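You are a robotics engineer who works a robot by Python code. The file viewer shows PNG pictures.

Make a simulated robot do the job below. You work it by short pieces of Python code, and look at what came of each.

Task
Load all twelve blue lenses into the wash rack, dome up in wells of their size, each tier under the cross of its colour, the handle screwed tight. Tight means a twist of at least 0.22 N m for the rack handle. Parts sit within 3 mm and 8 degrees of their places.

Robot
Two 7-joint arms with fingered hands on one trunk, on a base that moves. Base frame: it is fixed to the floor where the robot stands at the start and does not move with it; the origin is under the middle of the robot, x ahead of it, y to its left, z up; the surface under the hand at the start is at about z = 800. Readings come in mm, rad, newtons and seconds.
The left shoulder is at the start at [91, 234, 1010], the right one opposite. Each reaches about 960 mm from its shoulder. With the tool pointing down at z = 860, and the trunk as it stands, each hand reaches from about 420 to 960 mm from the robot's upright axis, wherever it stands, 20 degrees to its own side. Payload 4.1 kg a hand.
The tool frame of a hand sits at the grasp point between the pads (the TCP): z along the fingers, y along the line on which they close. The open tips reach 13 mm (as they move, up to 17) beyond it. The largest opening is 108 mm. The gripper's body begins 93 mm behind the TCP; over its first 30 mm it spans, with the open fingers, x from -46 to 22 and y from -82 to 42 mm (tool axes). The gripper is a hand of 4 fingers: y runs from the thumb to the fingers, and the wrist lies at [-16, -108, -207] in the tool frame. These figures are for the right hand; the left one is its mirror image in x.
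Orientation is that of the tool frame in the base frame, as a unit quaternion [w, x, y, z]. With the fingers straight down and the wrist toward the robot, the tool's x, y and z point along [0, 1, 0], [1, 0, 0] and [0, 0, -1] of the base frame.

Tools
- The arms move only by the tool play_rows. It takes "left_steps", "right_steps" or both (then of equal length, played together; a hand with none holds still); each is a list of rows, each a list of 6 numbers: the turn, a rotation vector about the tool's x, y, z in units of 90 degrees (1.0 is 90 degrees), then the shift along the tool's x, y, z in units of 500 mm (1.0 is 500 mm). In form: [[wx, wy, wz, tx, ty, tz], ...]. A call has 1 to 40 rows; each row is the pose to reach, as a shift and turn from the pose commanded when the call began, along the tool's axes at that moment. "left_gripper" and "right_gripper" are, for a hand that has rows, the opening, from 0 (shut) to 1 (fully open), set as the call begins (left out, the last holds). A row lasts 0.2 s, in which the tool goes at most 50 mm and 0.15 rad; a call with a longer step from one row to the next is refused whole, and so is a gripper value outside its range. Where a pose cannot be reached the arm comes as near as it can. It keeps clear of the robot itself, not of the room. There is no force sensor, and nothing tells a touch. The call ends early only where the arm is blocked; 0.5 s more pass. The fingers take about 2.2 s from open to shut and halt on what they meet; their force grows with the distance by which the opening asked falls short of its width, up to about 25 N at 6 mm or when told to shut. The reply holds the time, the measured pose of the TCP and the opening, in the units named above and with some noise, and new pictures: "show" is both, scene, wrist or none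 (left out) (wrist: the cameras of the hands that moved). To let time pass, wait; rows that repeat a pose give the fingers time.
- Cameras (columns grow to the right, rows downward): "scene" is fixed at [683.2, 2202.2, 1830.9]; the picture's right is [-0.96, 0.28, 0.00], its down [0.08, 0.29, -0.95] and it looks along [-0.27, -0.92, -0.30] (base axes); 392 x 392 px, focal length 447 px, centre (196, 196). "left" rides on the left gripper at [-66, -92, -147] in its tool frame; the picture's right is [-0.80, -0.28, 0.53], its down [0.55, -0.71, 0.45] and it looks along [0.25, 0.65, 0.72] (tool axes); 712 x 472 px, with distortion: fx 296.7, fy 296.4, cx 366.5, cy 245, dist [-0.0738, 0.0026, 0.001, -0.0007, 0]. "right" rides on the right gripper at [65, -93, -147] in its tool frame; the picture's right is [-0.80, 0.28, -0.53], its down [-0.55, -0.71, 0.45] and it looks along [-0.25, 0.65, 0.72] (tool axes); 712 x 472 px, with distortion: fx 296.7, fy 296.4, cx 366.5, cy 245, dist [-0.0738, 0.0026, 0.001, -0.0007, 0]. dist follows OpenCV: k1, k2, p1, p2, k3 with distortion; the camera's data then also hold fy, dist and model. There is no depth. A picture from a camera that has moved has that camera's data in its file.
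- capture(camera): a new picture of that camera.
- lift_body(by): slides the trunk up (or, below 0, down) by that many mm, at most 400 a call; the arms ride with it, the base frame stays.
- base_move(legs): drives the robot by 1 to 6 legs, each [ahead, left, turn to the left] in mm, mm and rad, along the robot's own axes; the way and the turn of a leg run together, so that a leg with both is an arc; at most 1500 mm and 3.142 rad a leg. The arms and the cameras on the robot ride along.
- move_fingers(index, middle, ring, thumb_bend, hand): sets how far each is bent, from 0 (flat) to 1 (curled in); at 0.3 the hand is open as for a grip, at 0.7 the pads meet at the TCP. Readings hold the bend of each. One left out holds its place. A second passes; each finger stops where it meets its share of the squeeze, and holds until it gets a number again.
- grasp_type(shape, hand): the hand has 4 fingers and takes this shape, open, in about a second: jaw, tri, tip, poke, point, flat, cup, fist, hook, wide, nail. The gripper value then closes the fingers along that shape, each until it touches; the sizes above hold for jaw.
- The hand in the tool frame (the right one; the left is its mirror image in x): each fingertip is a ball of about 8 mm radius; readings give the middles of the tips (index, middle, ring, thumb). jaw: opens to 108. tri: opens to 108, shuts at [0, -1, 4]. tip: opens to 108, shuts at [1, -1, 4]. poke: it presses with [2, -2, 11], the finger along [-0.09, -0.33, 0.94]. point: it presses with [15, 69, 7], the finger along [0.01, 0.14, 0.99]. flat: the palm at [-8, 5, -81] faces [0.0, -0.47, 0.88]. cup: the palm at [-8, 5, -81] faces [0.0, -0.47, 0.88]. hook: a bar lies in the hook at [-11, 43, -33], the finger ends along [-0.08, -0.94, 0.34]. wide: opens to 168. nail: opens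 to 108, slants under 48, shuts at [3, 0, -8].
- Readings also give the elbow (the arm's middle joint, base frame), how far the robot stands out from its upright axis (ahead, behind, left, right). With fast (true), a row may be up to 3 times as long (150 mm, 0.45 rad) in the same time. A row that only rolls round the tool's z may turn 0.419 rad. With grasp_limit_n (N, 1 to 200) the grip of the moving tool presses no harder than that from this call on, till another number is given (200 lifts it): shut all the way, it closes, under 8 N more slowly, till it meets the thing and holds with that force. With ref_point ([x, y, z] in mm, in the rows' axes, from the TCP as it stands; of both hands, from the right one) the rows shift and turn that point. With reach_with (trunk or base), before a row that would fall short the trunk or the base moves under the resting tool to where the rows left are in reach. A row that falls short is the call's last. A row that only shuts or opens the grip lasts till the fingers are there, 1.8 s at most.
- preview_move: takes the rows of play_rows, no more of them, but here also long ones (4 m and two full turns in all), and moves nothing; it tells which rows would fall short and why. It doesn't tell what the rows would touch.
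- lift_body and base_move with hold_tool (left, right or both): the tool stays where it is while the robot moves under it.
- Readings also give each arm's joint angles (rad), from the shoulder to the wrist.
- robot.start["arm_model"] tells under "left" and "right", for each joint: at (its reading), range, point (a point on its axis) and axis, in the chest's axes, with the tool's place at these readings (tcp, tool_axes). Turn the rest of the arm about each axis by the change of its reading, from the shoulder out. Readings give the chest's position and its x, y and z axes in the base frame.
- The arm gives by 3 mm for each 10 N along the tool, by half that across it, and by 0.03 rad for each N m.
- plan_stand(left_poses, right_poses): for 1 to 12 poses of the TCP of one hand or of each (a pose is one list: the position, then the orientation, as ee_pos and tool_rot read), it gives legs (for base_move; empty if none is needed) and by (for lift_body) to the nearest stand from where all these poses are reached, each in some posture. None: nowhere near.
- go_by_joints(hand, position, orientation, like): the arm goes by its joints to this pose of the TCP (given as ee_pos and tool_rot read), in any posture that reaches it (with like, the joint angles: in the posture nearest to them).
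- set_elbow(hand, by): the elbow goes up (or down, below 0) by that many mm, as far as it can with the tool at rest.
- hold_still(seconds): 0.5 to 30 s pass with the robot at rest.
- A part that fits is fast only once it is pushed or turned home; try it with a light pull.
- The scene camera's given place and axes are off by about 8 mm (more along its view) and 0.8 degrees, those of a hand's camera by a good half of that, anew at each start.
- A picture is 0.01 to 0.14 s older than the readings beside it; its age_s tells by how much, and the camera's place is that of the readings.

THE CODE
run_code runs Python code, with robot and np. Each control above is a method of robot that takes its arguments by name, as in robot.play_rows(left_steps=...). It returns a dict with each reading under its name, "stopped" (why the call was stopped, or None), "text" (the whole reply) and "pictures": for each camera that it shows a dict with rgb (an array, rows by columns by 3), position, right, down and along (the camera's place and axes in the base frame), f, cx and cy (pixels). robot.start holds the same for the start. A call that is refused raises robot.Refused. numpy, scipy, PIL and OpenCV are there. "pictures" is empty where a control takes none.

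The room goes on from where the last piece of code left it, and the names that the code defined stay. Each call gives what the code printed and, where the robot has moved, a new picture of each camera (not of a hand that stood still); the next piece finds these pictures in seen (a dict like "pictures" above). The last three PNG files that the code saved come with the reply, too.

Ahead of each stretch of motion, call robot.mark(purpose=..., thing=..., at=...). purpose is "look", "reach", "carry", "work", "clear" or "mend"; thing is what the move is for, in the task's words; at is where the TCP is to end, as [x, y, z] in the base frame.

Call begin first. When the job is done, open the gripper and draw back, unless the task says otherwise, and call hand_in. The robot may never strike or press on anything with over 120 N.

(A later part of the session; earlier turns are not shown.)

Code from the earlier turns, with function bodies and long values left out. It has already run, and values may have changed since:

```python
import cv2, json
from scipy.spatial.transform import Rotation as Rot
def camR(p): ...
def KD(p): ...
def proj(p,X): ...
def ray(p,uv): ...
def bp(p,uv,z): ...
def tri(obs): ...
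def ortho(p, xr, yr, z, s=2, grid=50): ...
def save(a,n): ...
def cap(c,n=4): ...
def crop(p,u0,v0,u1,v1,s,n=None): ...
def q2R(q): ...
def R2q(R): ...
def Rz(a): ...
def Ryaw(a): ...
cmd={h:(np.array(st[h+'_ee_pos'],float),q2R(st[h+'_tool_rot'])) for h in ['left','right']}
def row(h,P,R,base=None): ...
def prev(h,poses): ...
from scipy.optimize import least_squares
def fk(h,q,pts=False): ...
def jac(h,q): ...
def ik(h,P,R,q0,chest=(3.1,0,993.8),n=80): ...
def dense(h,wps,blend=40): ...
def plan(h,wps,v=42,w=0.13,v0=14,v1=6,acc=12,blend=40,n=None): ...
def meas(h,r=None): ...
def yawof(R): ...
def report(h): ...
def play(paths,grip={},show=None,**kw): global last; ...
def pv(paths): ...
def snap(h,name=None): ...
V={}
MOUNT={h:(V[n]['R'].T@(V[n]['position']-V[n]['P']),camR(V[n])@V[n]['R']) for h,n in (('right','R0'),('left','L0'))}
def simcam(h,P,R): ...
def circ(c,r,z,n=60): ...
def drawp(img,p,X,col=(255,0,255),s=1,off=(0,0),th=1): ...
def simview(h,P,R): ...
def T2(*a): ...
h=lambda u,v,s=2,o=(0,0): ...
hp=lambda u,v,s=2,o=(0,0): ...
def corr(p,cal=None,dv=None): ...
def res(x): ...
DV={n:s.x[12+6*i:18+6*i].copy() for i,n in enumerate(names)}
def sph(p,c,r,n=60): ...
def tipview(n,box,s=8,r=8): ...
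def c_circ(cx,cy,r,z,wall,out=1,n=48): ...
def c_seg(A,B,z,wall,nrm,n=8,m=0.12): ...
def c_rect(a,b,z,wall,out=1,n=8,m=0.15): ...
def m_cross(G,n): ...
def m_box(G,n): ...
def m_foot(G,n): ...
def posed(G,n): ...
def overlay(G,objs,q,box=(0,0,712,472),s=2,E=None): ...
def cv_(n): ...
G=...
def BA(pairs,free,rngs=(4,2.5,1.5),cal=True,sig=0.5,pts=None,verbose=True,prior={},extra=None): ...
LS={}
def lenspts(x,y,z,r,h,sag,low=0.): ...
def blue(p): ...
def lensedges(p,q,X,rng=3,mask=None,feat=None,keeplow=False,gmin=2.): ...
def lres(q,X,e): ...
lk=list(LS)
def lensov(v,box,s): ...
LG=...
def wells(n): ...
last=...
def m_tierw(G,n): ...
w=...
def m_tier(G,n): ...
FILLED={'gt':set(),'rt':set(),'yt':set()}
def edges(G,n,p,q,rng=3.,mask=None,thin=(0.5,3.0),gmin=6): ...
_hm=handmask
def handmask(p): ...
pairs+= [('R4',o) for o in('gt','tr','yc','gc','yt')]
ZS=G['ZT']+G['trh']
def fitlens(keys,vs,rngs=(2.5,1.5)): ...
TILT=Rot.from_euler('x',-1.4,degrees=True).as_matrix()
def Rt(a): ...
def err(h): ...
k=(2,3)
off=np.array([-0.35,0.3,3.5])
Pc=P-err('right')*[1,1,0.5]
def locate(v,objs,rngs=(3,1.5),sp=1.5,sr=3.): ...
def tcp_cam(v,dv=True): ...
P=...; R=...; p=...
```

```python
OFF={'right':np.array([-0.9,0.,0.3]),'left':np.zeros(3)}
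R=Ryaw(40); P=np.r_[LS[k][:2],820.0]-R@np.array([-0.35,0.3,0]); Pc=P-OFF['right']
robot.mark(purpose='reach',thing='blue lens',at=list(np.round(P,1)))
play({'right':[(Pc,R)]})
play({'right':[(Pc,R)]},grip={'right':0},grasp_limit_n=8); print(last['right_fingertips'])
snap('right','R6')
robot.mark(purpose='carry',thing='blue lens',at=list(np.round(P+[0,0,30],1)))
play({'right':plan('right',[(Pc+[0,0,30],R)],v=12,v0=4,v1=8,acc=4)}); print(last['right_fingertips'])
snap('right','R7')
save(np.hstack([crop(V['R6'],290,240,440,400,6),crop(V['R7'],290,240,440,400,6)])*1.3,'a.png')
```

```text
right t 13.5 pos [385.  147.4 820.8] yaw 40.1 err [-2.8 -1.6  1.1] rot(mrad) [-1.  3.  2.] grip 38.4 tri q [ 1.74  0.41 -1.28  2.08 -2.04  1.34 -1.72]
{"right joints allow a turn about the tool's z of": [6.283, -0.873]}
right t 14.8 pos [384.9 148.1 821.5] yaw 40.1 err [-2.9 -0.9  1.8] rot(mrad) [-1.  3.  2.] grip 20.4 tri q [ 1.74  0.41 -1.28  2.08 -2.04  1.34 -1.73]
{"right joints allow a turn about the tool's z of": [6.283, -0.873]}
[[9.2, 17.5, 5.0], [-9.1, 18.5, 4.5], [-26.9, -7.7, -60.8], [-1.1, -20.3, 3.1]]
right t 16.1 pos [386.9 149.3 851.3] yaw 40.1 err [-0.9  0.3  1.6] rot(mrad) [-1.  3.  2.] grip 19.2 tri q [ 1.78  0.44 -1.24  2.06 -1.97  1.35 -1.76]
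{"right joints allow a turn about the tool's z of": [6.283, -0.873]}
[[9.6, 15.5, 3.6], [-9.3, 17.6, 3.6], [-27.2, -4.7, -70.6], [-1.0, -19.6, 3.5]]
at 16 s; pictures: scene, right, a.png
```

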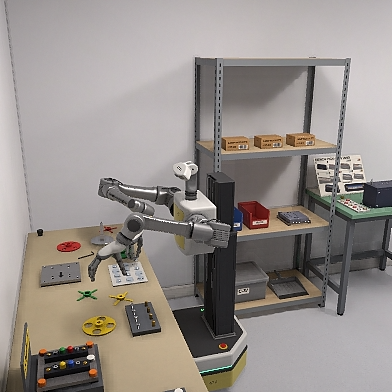

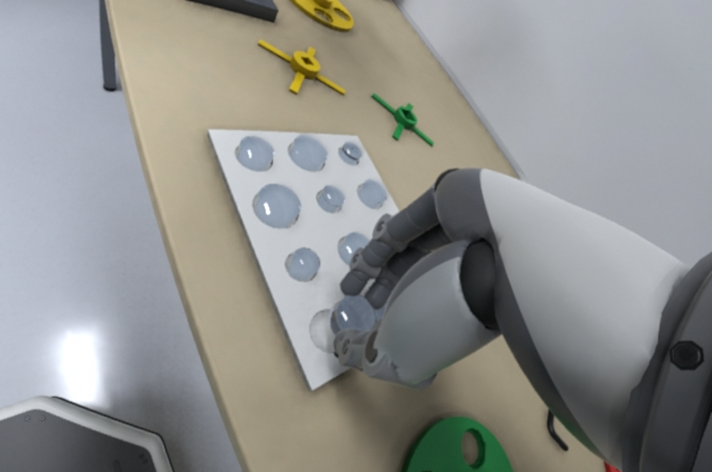

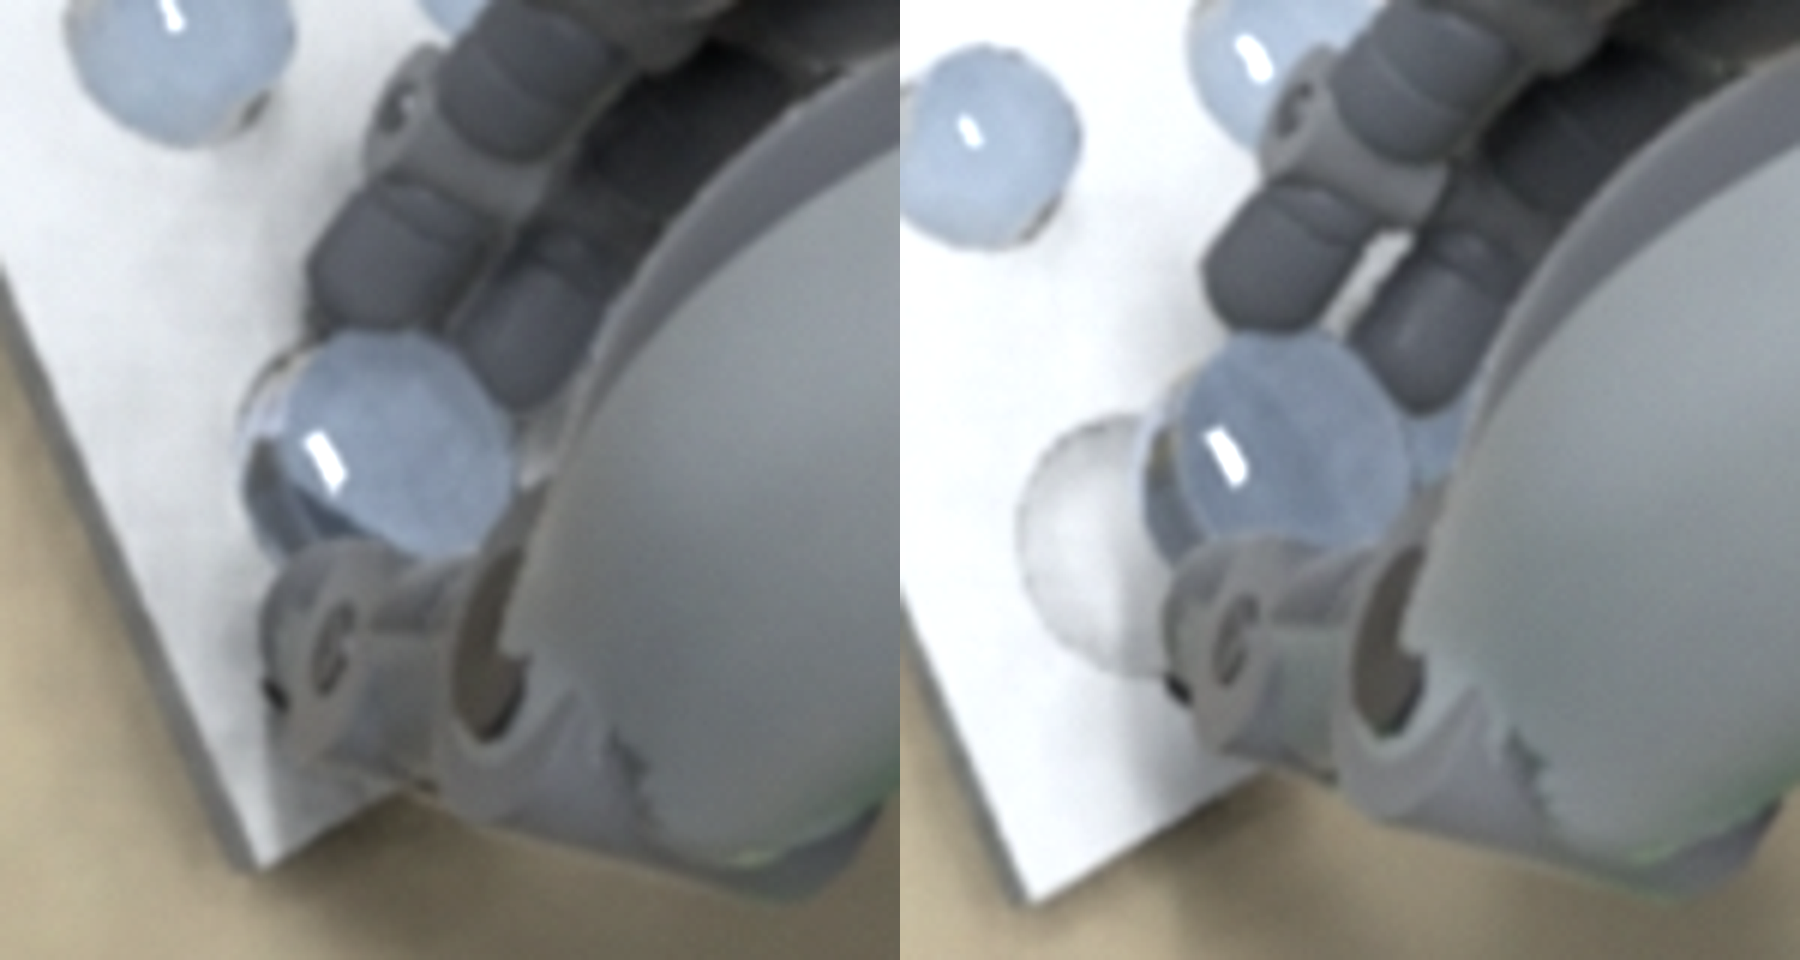

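```python
for v in('R6','R7'):
    x,sd=locate(v,['gt','tr','yc','gc']); P,R=tcp_cam(v); print(v,np.round(P,1),np.round(P-V[v]['cmd'][0],1),np.round(Rot.from_matrix(R@V[v]['cmd'][1].T).as_rotvec()*1e3,1))
P6,R6_=tcp_cam('R6'); P7,R7_=tcp_cam('R7')
Xw=lenspts(*LS[k][:2],ZS,*LG['m'],low=-3.)
Xt=(Xw-P6)@R6_; print('lens centre in tool',Xt[:72].mean(0))
ims=[]
for v,P,R in(('R5',None,None),('R6',P6,R6_),('R7',P7,R7_)):
    img=crop(V[v],320,280,395,350,8).copy(); img=np.clip(img*1.3,0,255).astype(np.uint8); X=Xw if P is None else Xt@R.T+P
    for sl in(slice(0,72,2),slice(432,504,2)):
        for u in (proj(cv_(v),X[sl])-(320,280)+.5)*8-.5: cv2.circle(img,tuple(np.round(u*16).astype(int)),16,(255,0,0) if sl.start==0 else (255,255,0),-1,cv2.LINE_AA,4)
    ims.append(img)
save(np.hstack(ims),'a.png')
```

```text
R6 [386.8 148.8 820.6] [-1.  -0.3  0.9] [-1.3  1.3 -0.5]
R7 [387.3 149.2 850.8] [-0.4  0.2  1.1] [-1.5  1.2 -0.9]
lens centre in tool [-0.19205231  0.53295236  5.51330793]
at 16 s; pictures: a.png
```

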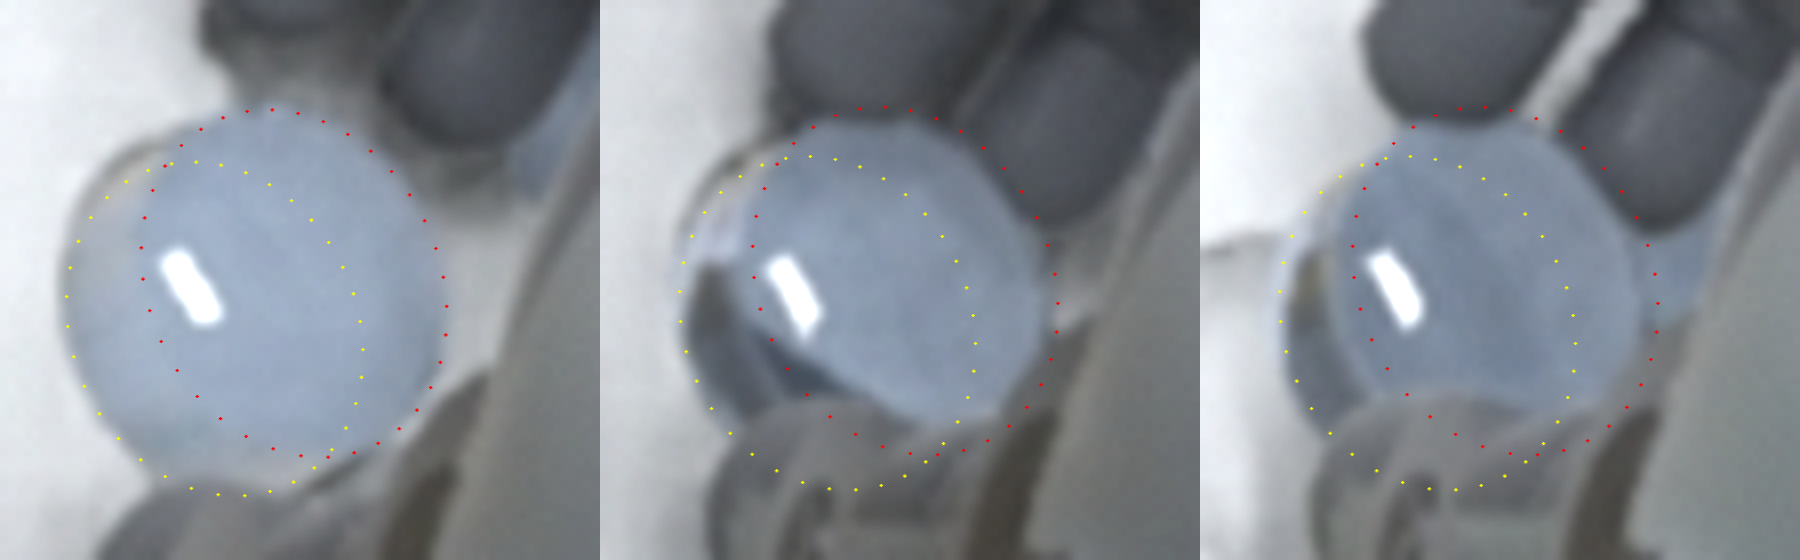

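```python
lens_t=np.array([0.8,0.0,5.5])   # rim-top centre in tool frame
W=wells('gt'); print(np.round(W,1))
R=Ryaw(40); zt=G['ZT']+G['tT']
w=W[1]; Ph=np.r_[w-(R@lens_t)[:2],820.6+6.0]-np.array([-0.7,0,0.9])
p=plan('right',[(np.r_[Ph[:2],855],R),(Ph,R)],v=36,v0=10,v1=3,acc=8,blend=25)
robot.mark(purpose='carry',thing='blue lens',at=list(np.round(Ph-[0,0,7],1)))
if pv({'right':p}):
    play({'right':p}); snap('right','R8'); print(last['right_fingertips'])
    crop(V['R8'],270,230,430,400,7,'a.png')
```

```text
Traceback (most recent call last):
  File "code26", line 3, in <module>
    W=wells('gt'); print(np.round(W,1))
  File "code17", line 16, in wells
    def wells(n): return [np.array([G[n+'_x'],G[n+'_y']])+G[n+'p']*np.array([np.cos(a),np.sin(a)]) for a in np.radians(G[n+'_t']+45+90*np.arange(4))]
                                                          ~^^^^^^^
KeyError: 'gtp'
at 16 s; pictures: none, as the robot has not moved
```

```python
def wells(n): return [np.array([G[n+'_x'],G[n+'_y']])+G['wp']*np.array([np.cos(a),np.sin(a)]) for a in np.radians(G[n+'_t']+45+90*np.arange(4))]
W=wells('gt'); print(np.round(W,1))
R=Ryaw(40); zt=G['ZT']+G['tT']
w=W[1]; Ph=np.r_[w-(R@lens_t)[:2],820.6+6.0]-np.array([-0.7,0,0.9])
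p=plan('right',[(np.r_[Ph[:2],855],R),(Ph,R)],v=36,v0=10,v1=3,acc=8,blend=25)
robot.mark(purpose='carry',thing='blue lens',at=list(np.round(Ph-[0,0,7],1)))
if pv({'right':p}):
    play({'right':p}); snap('right','R8'); print(last['right_fingertips'])
    crop(V['R8'],270,230,430,400,7,'a.png')
```

```text
[[462.3  13.3]
 [402.6  18.6]
 [397.3 -41.2]
 [457.  -46.5]]
9 rows OK
right t 18.4 pos [401.2  14.9 825.5] yaw 40.1 err [-2.6 -3.  -0.2] rot(mrad) [-1.  3.  2.] grip 20.1 tri q [ 1.62  0.8  -1.25  2.33 -2.    1.27 -1.86]
{"right joints allow a turn about the tool's z of": [5.934, -0.698]}
[[8.5, 16.2, 4.0], [-9.0, 16.7, 4.9], [-27.2, -4.7, -70.6], [-1.0, -19.6, 3.5]]
at 18 s; pictures: scene, right, a.png
```

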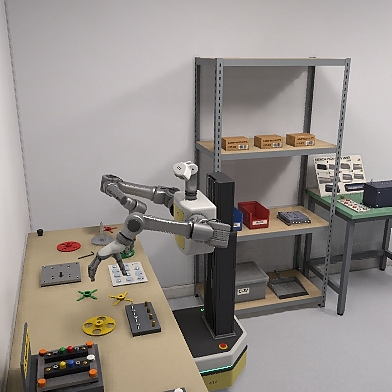

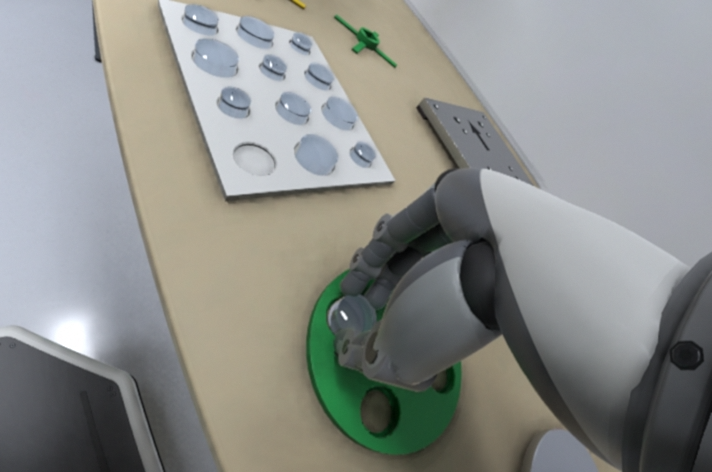

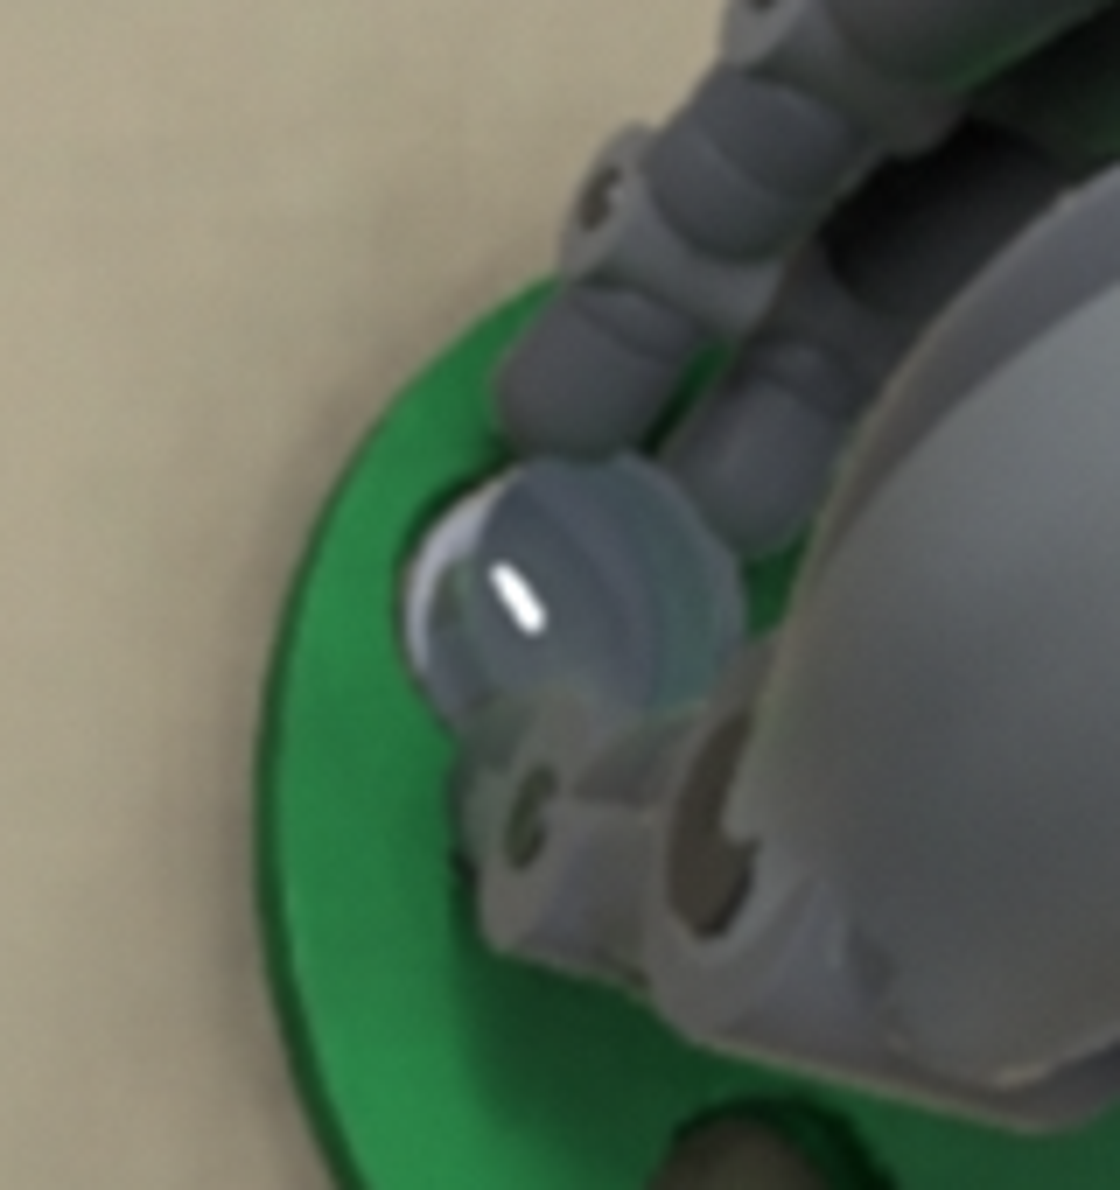

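```python
def holdmask(p,r=20):
    m=handmask(p); q=corr(p)
    cv2.fillConvexPoly(m,cv2.convexHull(proj(q,lenspts(0,0,0,r,0,0,-16)*[1,1,-1]@p['R'].T+p['P']+p['R']@[0,0,4]).astype(np.int32)),1); return m
V['R8']['mask']=holdmask(V['R8'],18)
x,sd=locate('R8',['gt','tr','pl','gc']); P8,R8_=tcp_cam('R8'); print(np.round(P8,1),np.round(P8-V['R8']['cmd'][0],1),np.round(Rot.from_matrix(R8_@V['R8']['cmd'][1].T).as_rotvec()*1e3,1))
def toolcam(h):
    p=dict(V['R0' if h=='right' else 'L0']); p['position']=MOUNT[h][0].copy(); p['right'],p['down'],p['along']=MOUNT[h][1]
    return corr(p)
def lens_tool(c,sz,low=-3.):
    r,h_,sag=LG[sz]; return lenspts(0,0,-h_,r,h_,sag,low)*[1,1,-1]+c
TC=toolcam('right')
ims=[]
for v in('R7','R8'):
    img=np.clip(crop(V[v],320,280,395,350,11)*1.4,0,255).astype(np.uint8); X=lens_tool(lens_t,'m')
    for sl in(slice(0,72,2),slice(432,504,2)):
        for u in (proj(TC,X[sl])-(320,280)+.5)*11-.5: cv2.circle(img,tuple(np.round(u*16).astype(int)),20,(255,0,0) if sl.start==0 else (255,255,0),-1,cv2.LINE_AA,4)
    if v=='R8':
        for u in (proj(cv_(v),circ(w,G['gtw'],zt,40))-(320,280)+.5)*11-.5: cv2.circle(img,tuple(np.round(u*16).astype(int)),20,(0,255,255),-1,cv2.LINE_AA,4)
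    ims.append(img)
save(np.hstack(ims),'a.png')
img=crop(V['R8'],170,0,400,200,6).copy()
for kk in lk:
    X=lenspts(*LS[kk][:2],ZS,*LG[LS[kk][2]]); uv=(proj(cv_('R8'),X)-(170,0)+.5)*6-.5
    for u in cv2.convexHull(uv.astype(np.float32)).reshape(-1,2)[::2]: cv2.circle(img,tuple(np.round(u*16).astype(int)),16,(255,0,0),-1,cv2.LINE_AA,4)
save(img,'b.png')
print('lens over', (P8+R8_@lens_t),w)
```

```text
[402.2  16.5 825.2] [-1.6 -1.4 -0.5] [-0.8  3.2 -0.6]
lens over [401.71744904  17.1574026  819.70453274] [402.59616372  18.5622413 ]
at 18 s; pictures: a.png, b.png
```

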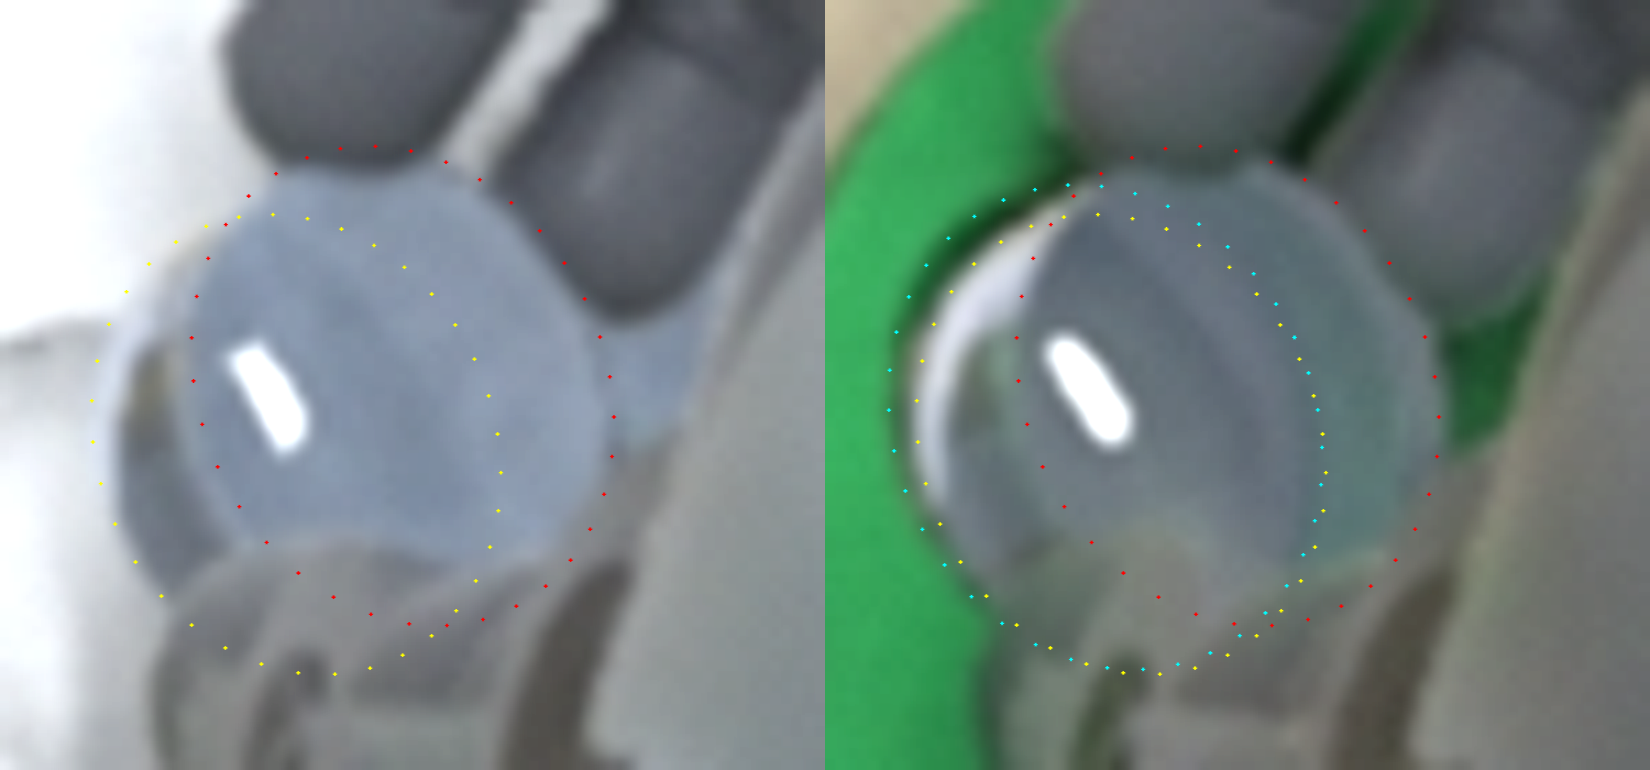

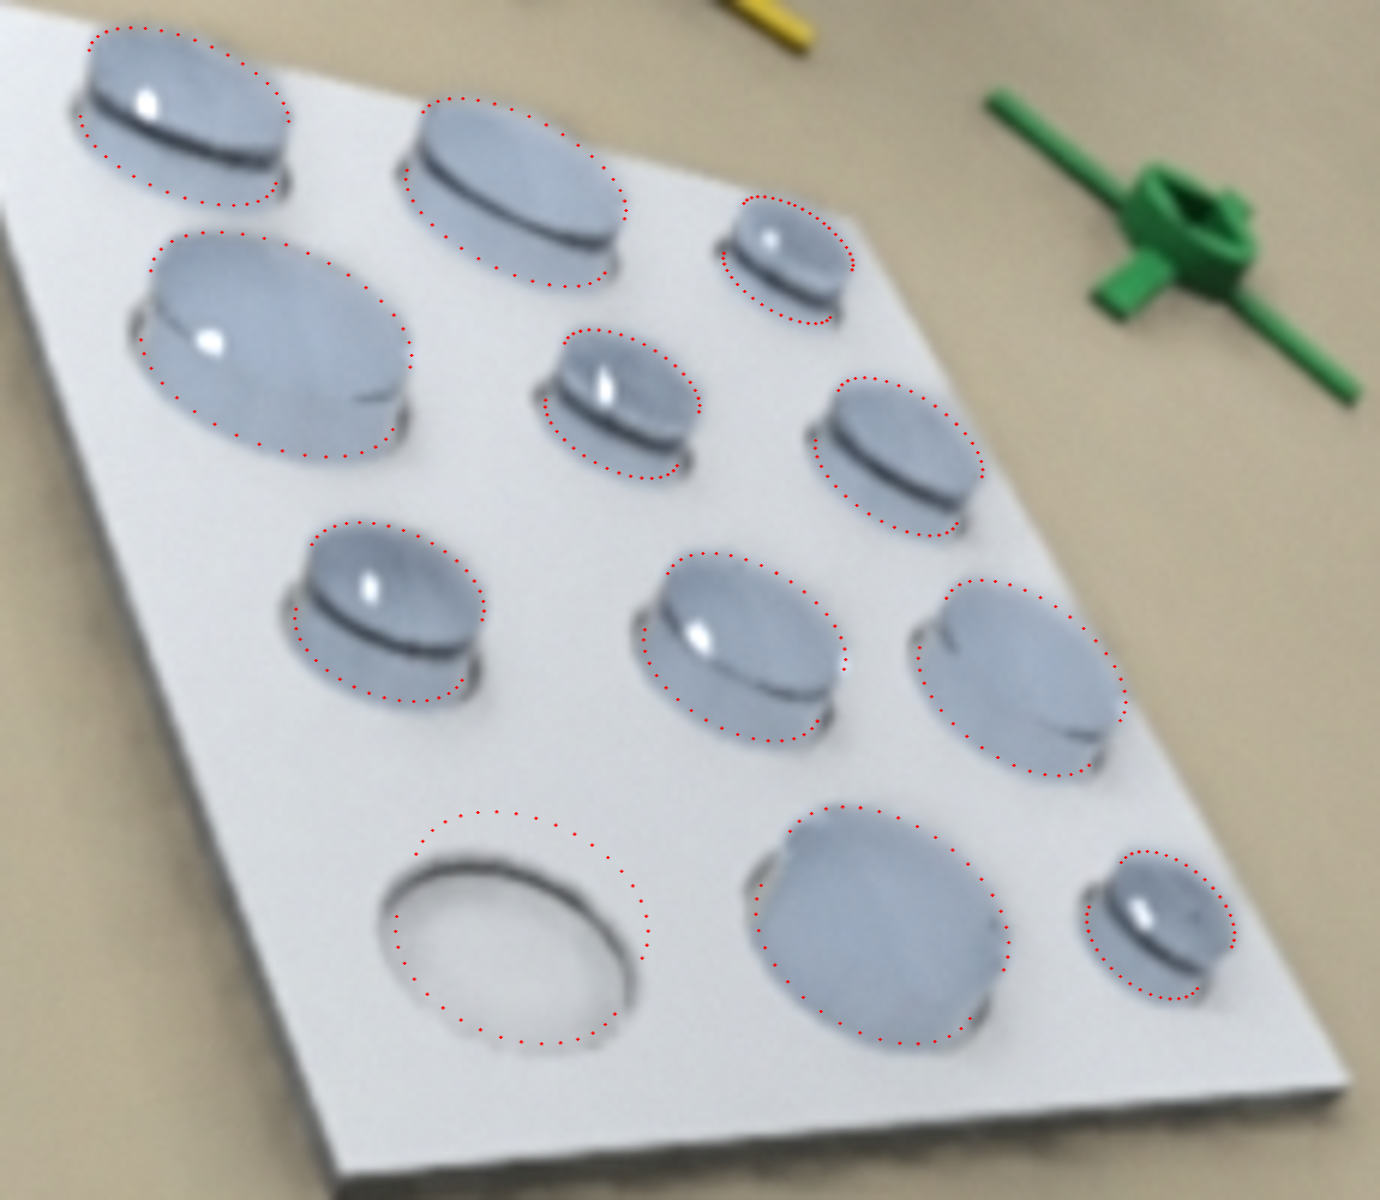

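```python
d=np.r_[w-(P8+R8_@lens_t)[:2],0]; P0=cmd['right'][0].copy(); dz=820.2-P8[2]
play({'right':[(P0+d,R),(P0+d+[0,0,dz*.3],R),(P0+d+[0,0,dz*.75],R),(P0+d+[0,0,dz],R)]})
snap('right','R9'); V['R9']['mask']=holdmask(V['R9'],18)
x,sd=locate('R9',['gt','tr','pl','gc']); P9,R9_=tcp_cam('R9'); print(np.round(P9,1),np.round(P9-V['R9']['cmd'][0],1),P9+R9_@lens_t,w,last['right_fingertips'])
def heldview(v,c,sz,well=None,rw=None,zt=None,s=9,box=(310,275,400,355),gain=1.4):
    img=np.clip(crop(V[v],*box,s)*gain,0,255).astype(np.uint8); X=lens_tool(c,sz)
    def dots(q,X,col):
        for u in (proj(q,X)-box[:2]+.5)*s-.5: cv2.circle(img,tuple(np.round(u*16).astype(int)),18,col,-1,cv2.LINE_AA,4)
    dots(TC,X[0:72:2],(255,0,0)); dots(TC,X[432::2],(255,255,0))
    if well is not None: dots(cv_(v),circ(well,rw,zt,40),(0,255,255))
    return img
save(np.hstack([heldview(v,lens_t,'m',w,G['gtw'],zt) for v in('R8','R9')]),'a.png')
```

```text
right t 19.7 pos [402.   17.9 821.2] yaw 40.1 err [-2.7 -1.5  0.5] rot(mrad) [-1.  3.  2.] grip 20.1 tri q [ 1.62  0.79 -1.26  2.33 -2.01  1.27 -1.86]
{"right joints allow a turn about the tool's z of": [5.411, -0.698]}
[403.5  19.1 821.4] [-1.1 -0.2  0.7] [403.01290277  19.74910639 815.88300162] [402.59616372  18.5622413 ] [[8.5, 16.2, 4.0], [-9.0, 16.7, 4.9], [-27.2, -4.7, -70.6], [-1.0, -19.6, 3.5]]
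at 20 s; pictures: scene, right, a.png
```

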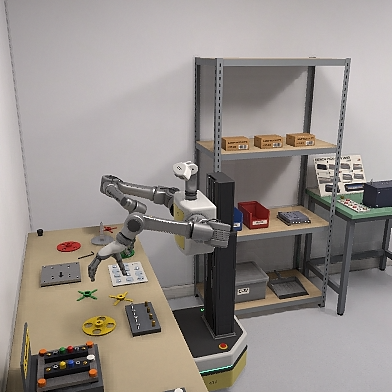

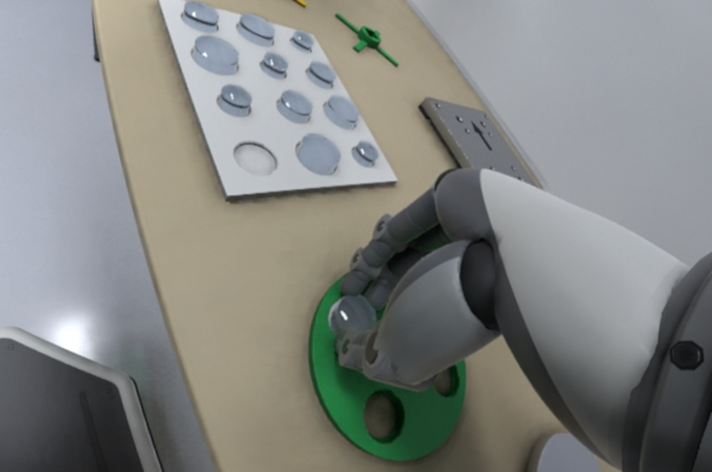

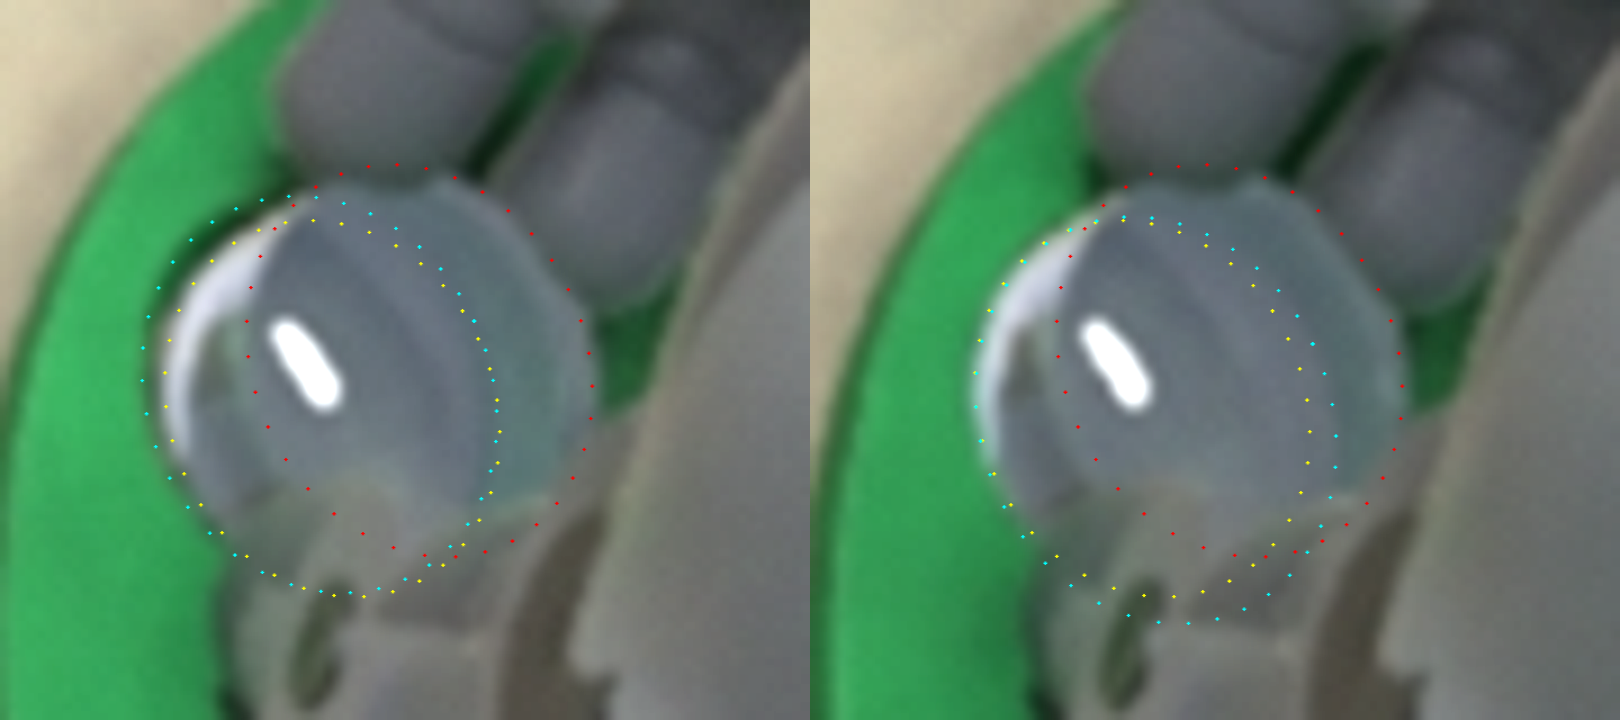

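```python
OFF['right']=np.array([-1.0,-0.1,0.8])
Pc=np.r_[w-(R@lens_t)[:2],820.1]-OFF['right']
play({'right':[(Pc,R)]})
robot.mark(purpose='clear',thing='blue lens',at=list(np.round(Pc+[0,0,25],1)))
play({'right':[(Pc,R)]},grip={'right':0.34}); print(last['right_fingertips'])
snap('right','R10')
k=(1,2); R=Ryaw(40); Pg=np.r_[LS[k][:2]-(R@lens_t)[:2],820.3]-OFF['right']
robot.mark(purpose='reach',thing='blue lens',at=list(np.round(Pg,1)))
p=plan('right',[(Pc+[0,0,38],R),(Pg+[0,0,38],R),(Pg,R)],v=38,v0=8,v1=3,acc=8,blend=20)
save(crop(V['R10'],290,240,440,400,6)*1.3,'a.png')
print(np.round([q[0] for q in p],1))
```

```text
right t 20.4 pos [403.6  17.8 819.8] yaw 40.1 err [-0.5 -0.2  0.5] rot(mrad) [-1.  3.  2.] grip 20.1 tri q [ 1.62  0.79 -1.26  2.33 -2.01  1.27 -1.86]
{"right joints allow a turn about the tool's z of": [5.411, -0.698]}
right t 22.1 pos [403.4  17.9 819.6] yaw 40.1 err [-0.7 -0.1  0.3] rot(mrad) [-1.  3.  2.] grip 38.8 tri q [ 1.62  0.79 -1.26  2.33 -2.01  1.27 -1.86]
{"right joints allow a turn about the tool's z of": [5.411, -0.698]}
[[10.3, 26.6, 4.0], [-9.0, 29.3, 4.2], [-27.7, -7.5, -60.1], [-2.2, -27.9, 3.4]]
[[404.1  18.  828.1]
 [404.2  18.7 843.9]
 [407.4  34.8 857.2]
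 [413.3  64.1 857.4]
 [420.2  98.7 857.4]
 [426.8 131.9 857.4]
 [432.5 160.4 857.5]
 [437.2 184.1 857.4]
 [440.2 199.1 847.5]
 [440.5 200.7 833.4]
 [440.5 200.7 824. ]
 [440.5 200.7 819.5]]
at 22 s; pictures: scene, right, a.png
```

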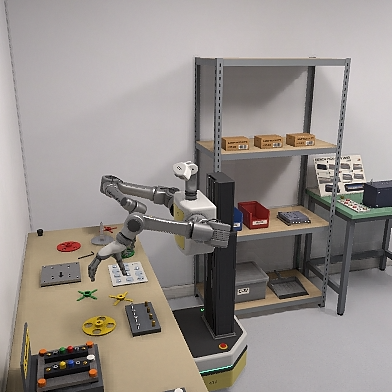

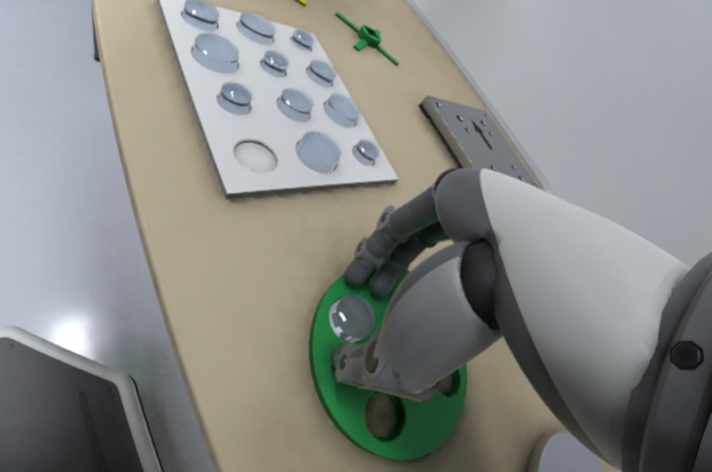

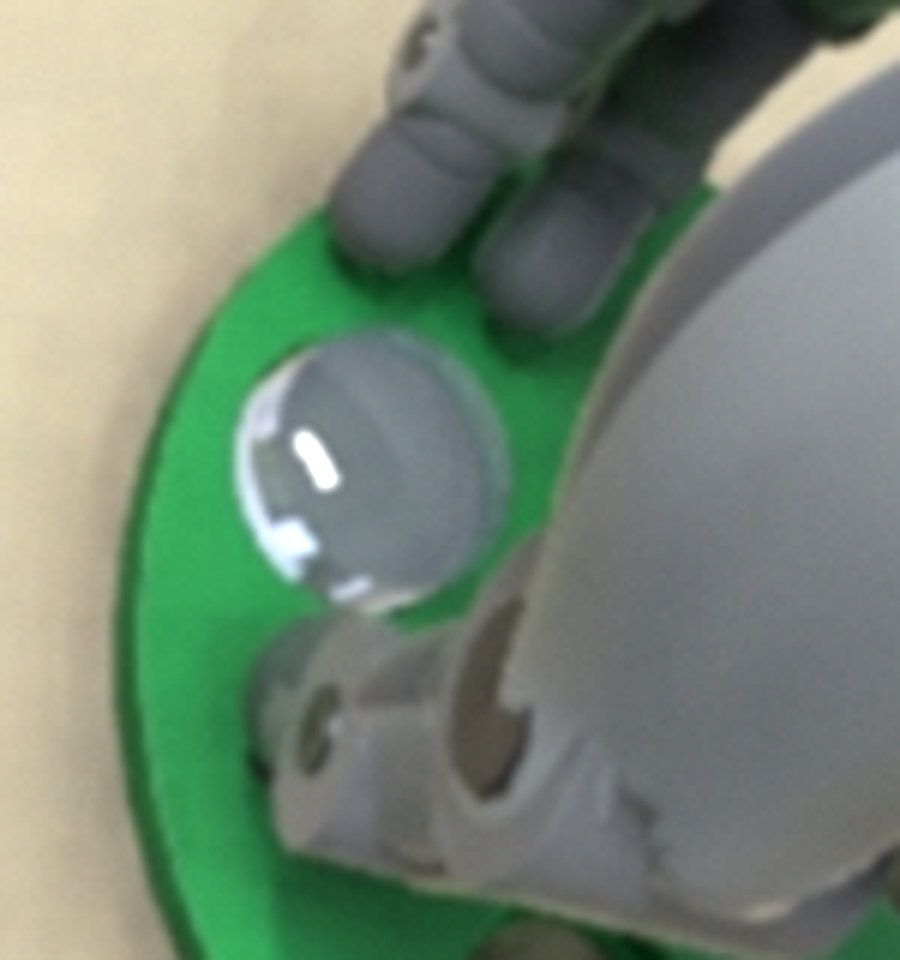

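```python
left_in_tray=set(lk)-{(2,3)}; FILLED['gt'].add(1)
def clearance(k,yaw,half):
    c=np.array(LS[k][:2]); Rr=Ryaw(yaw); out=99
    for t in((9.5,half+9.5,0),(-9.3,half+11,0),(-2.2,-half-10.5,0)):
        b=c+(Rr@np.array(t))[:2]
        for j in left_in_tray-{k}: out=min(out,np.linalg.norm(b-LS[j][:2])-LG[LS[j][2]][0]-8)
    return out
NV=[11]
def look(h='right',objs=None,hold=0):
    v=h[0].upper()+str(NV[0]); NV[0]+=1; p=snap(h,v); p['filled']={n:set(s) for n,s in FILLED.items()}
    if hold: p['mask']=holdmask(p,hold)
    if objs:
        x,sd=locate(v,objs); P,R=tcp_cam(v); p['Pt'],p['Rt']=P,R
        print(v,'true',np.round(P,1),'-cmd',np.round(P-cmd[h][0],1),np.round(Rot.from_matrix(R@cmd[h][1].T).as_rotvec()*1e3,1),'sd',np.round(sd[:3],2))
    return v
LT={'m':lens_t.copy(),'s':np.array([0.8,0,5.5]),'l':np.array([0.8,0,5.5])}
ZPICK=820.4
def go_pick(k,yaw,opening=None,zc=858,via=[]):
    R=Ryaw(yaw); sz=LS[k][2]; Pg=np.r_[LS[k][:2]-(R@LT[sz])[:2],ZPICK]-OFF['right']; P0,R0_=cmd['right']
    robot.mark(purpose='reach',thing='blue lens',at=list(np.round(Pg,1)))
    p=plan('right',[(np.r_[P0[:2],max(zc,P0[2]+36)],R0_)]+via+[(np.r_[Pg[:2],zc],R),(Pg,R)],v=42,v0=8,v1=2,acc=8,blend=[20]+[60]*len(via)+[20])
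    assert pv({'right':p}); play({'right':p},grip={'right':opening})
def grip(f=8):
    play({'right':[cmd['right']]},grip={'right':0},grasp_limit_n=f); print(last['right_fingertips'])
def go_hover(w,yaw,lt,zplace,zc=858,via=[],up=6.):
    R=Ryaw(yaw); Ph=np.r_[w-(R@lt)[:2],zplace+up]-OFF['right']; P0,R0_=cmd['right']
    robot.mark(purpose='carry',thing='blue lens',at=list(np.round(Ph-[0,0,up],1)))
    p=plan('right',[(np.r_[P0[:2],zc],R0_)]+via+[(np.r_[Ph[:2],max(zc,Ph[2]+30)],R),(Ph,R)],v=42,v0=5,v1=2,acc=7,blend=[20]+[60]*len(via)+[20])
    assert pv({'right':p}); play({'right':p})
k=(1,2); print([(y,round(clearance(k,y,17.5),1)) for y in range(20,70,5)])
go_pick(k,48); v=look(objs=['tr','gc','yc','gt'])
p=V[v]; print('lens in tool',(np.r_[LS[k][:2],ZS+LG['m'][1]]-p['Pt'])@p['Rt'],last['right_fingertips'])
save(heldview(v,LT['m'],'m',box=(290,250,420,380),s=7),'a.png')
```

```text
[(20, np.float64(-2.8)), (25, np.float64(-2.4)), (30, np.float64(-1.5)), (35, np.float64(-0.1)), (40, np.float64(1.6)), (45, np.float64(3.6)), (50, np.float64(5.9)), (55, np.float64(6.5)), (60, np.float64(4.5)), (65, np.float64(2.7))]
12 rows OK
right t 25.0 pos [439.5 201.3 821.2] yaw 47.8 err [-1.1  0.5  1.6] rot(mrad) [-3.  8. -3.] grip 37.3 tri q [ 1.71  0.36 -1.29  1.81 -1.98  1.18 -2.06]
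{"right joints allow a turn about the tool's z of": [6.109, -0.524]}
R11 true [440.8 201.5 820.3] -cmd [0.2 0.6 0.7] [-4.   5.  -3.3] sd [0.17 0.07 0.08]
lens in tool [ 1.15773985 -1.29405405  5.17249071] [[10.3, 26.6, 4.0], [-10.8, 26.4, 3.8], [-27.7, -7.5, -60.1], [-2.2, -27.9, 3.4]]
at 25 s; pictures: scene, right, a.png
```

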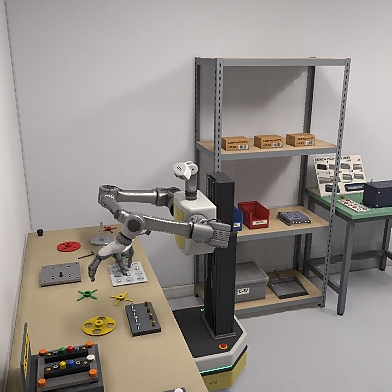

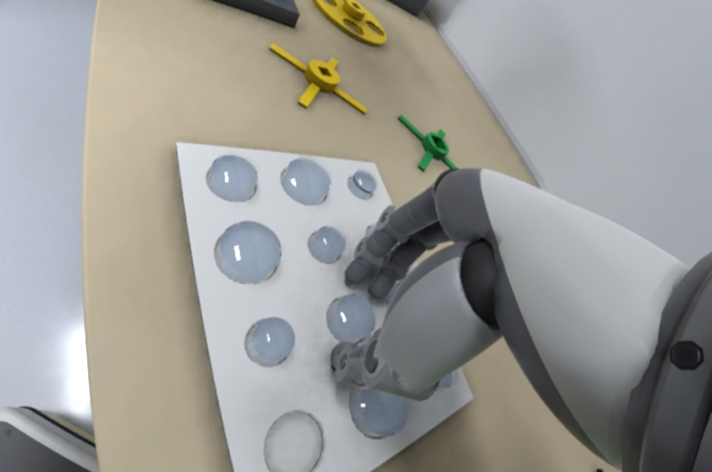

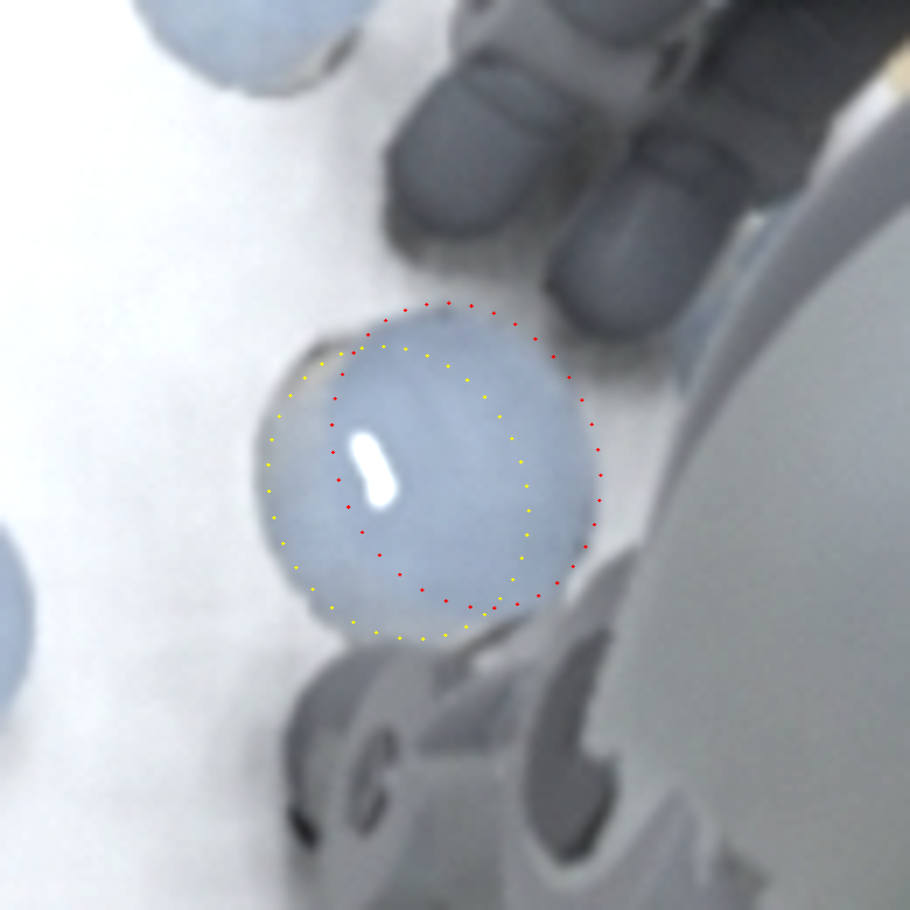

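```python
def fit_held(v,sz,c0,rngs=(2.5,1.5),z=False,showv=True):
    p=V[v]; r=LG[sz][0]; m=_hm(p)*0; img=p['rgb'].astype(float); c=np.array(c0,float)
    cv2.fillPoly(m,[np.array([(712,245),(485,165),(440,190),(430,245),(400,265),(384,295),(378,325),(366,340),(366,472),(712,472)],np.int32)],1)
    d=np.sqrt(max((r+5.6)**2-9.2**2,1))
    for t,rr in(((c[0]+8.7,c[1]+d,4),9.3),((c[0]-9.7,c[1]+d,4),9.3),((c[0]-1.3,c[1]-r-6,3),9.5),((-1,c[1]-r-12,-12),11),((-1,c[1]-r-18,-30),12)):
        cv2.fillConvexPoly(m,cv2.convexHull(proj(TC,sph(TC,np.array(t),rr)).astype(np.int32)),1)
    for rng in rngs:
        X=lens_tool(c,sz); e=lensedges(p,TC,X,rng,mask=m,keeplow=True,feat=img[:,:,2]-0.6*img[:,:,1]+0.2*img[:,:,0],gmin=1.5)
        if e is None: print('no edges'); return c
        s=least_squares(lambda x:np.r_[lres(TC,lens_tool(np.r_[x,c[2]],sz),e),(x-c0[:2])*.3],c[:2],loss='cauchy',f_scale=.4); c[:2]=s.x
    print(v,'held',np.round(c,2),len(s.fun),round(np.median(np.abs(s.fun)),2)); p['e']=e
    return c
print(fit_held('R8','m',lens_t),fit_held('R9','m',lens_t))
grip(); v1=look(objs=['tr','gc','yc']); left_in_tray.discard(k)
w=wells('gt')[3]; lt=np.array([0.8,-0.5,V[v1]['Pt'][2]-ZS-LG['m'][1]])
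go_hover(w,40,lt,820.1); v2=look(objs=['gt','tr','pl'],hold=18); print(last['right_fingertips'])
lt=fit_held(v2,'m',lt); p=V[v2]; print('lens-well',np.round((p['Pt']+p['Rt']@lt)-np.r_[w,zt+12.4],2))
save(np.hstack([heldview(v1,lt,'m'),heldview(v2,lt,'m',w,G['gtw'],zt)]),'a.png')
```

```text
R8 held [ 1.01 -0.1   5.5 ] 38 0.15
R9 held [ 0.86 -0.2   5.5 ] 38 0.24
[ 1.01338778 -0.09667399  5.5       ] [ 0.85675273 -0.19955234  5.5       ]
right t 26.5 pos [439.3 201.2 821. ] yaw 47.8 err [-1.3  0.4  1.4] rot(mrad) [-3.  8. -3.] grip 20.8 tri q [ 1.71  0.36 -1.29  1.81 -1.98  1.18 -2.06]
{"right joints allow a turn about the tool's z of": [6.109, -0.524]}
[[9.0, 17.4, 4.1], [-10.5, 17.2, 3.9], [-26.7, -8.8, -63.3], [-1.2, -19.6, 3.3]]
R12 true [440.4 201.3 820. ] -cmd [-0.2  0.5  0.4] [-3.6  4.8 -3.4] sd [0.17 0.07 0.08]
14 rows OK
right t 29.8 pos [458.1 -48.1 825.7] yaw 40.1 err [-0.8 -1.4  0.4] rot(mrad) [-1. -2.  2.] grip 22.0 tri q [ 1.52  1.04 -1.25  2.26 -1.92  1.1  -2.17]
{"right joints allow a turn about the tool's z of": [5.934, -0.349]}
R13 true [459.6 -46.9 825.8] -cmd [ 0.7 -0.3  0.5] [-0.4 -0.2  0.2] sd [0.06 0.04 0.12]
[[9.2, 15.5, 4.3], [-10.5, 17.2, 3.9], [-27.4, -5.6, -70.5], [-0.7, -18.6, 3.5]]
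R13 held [1.73 0.34 4.89] 40 0.14
lens-well [1.72 1.09 3.29]
at 30 s; pictures: scene, right, a.png
```

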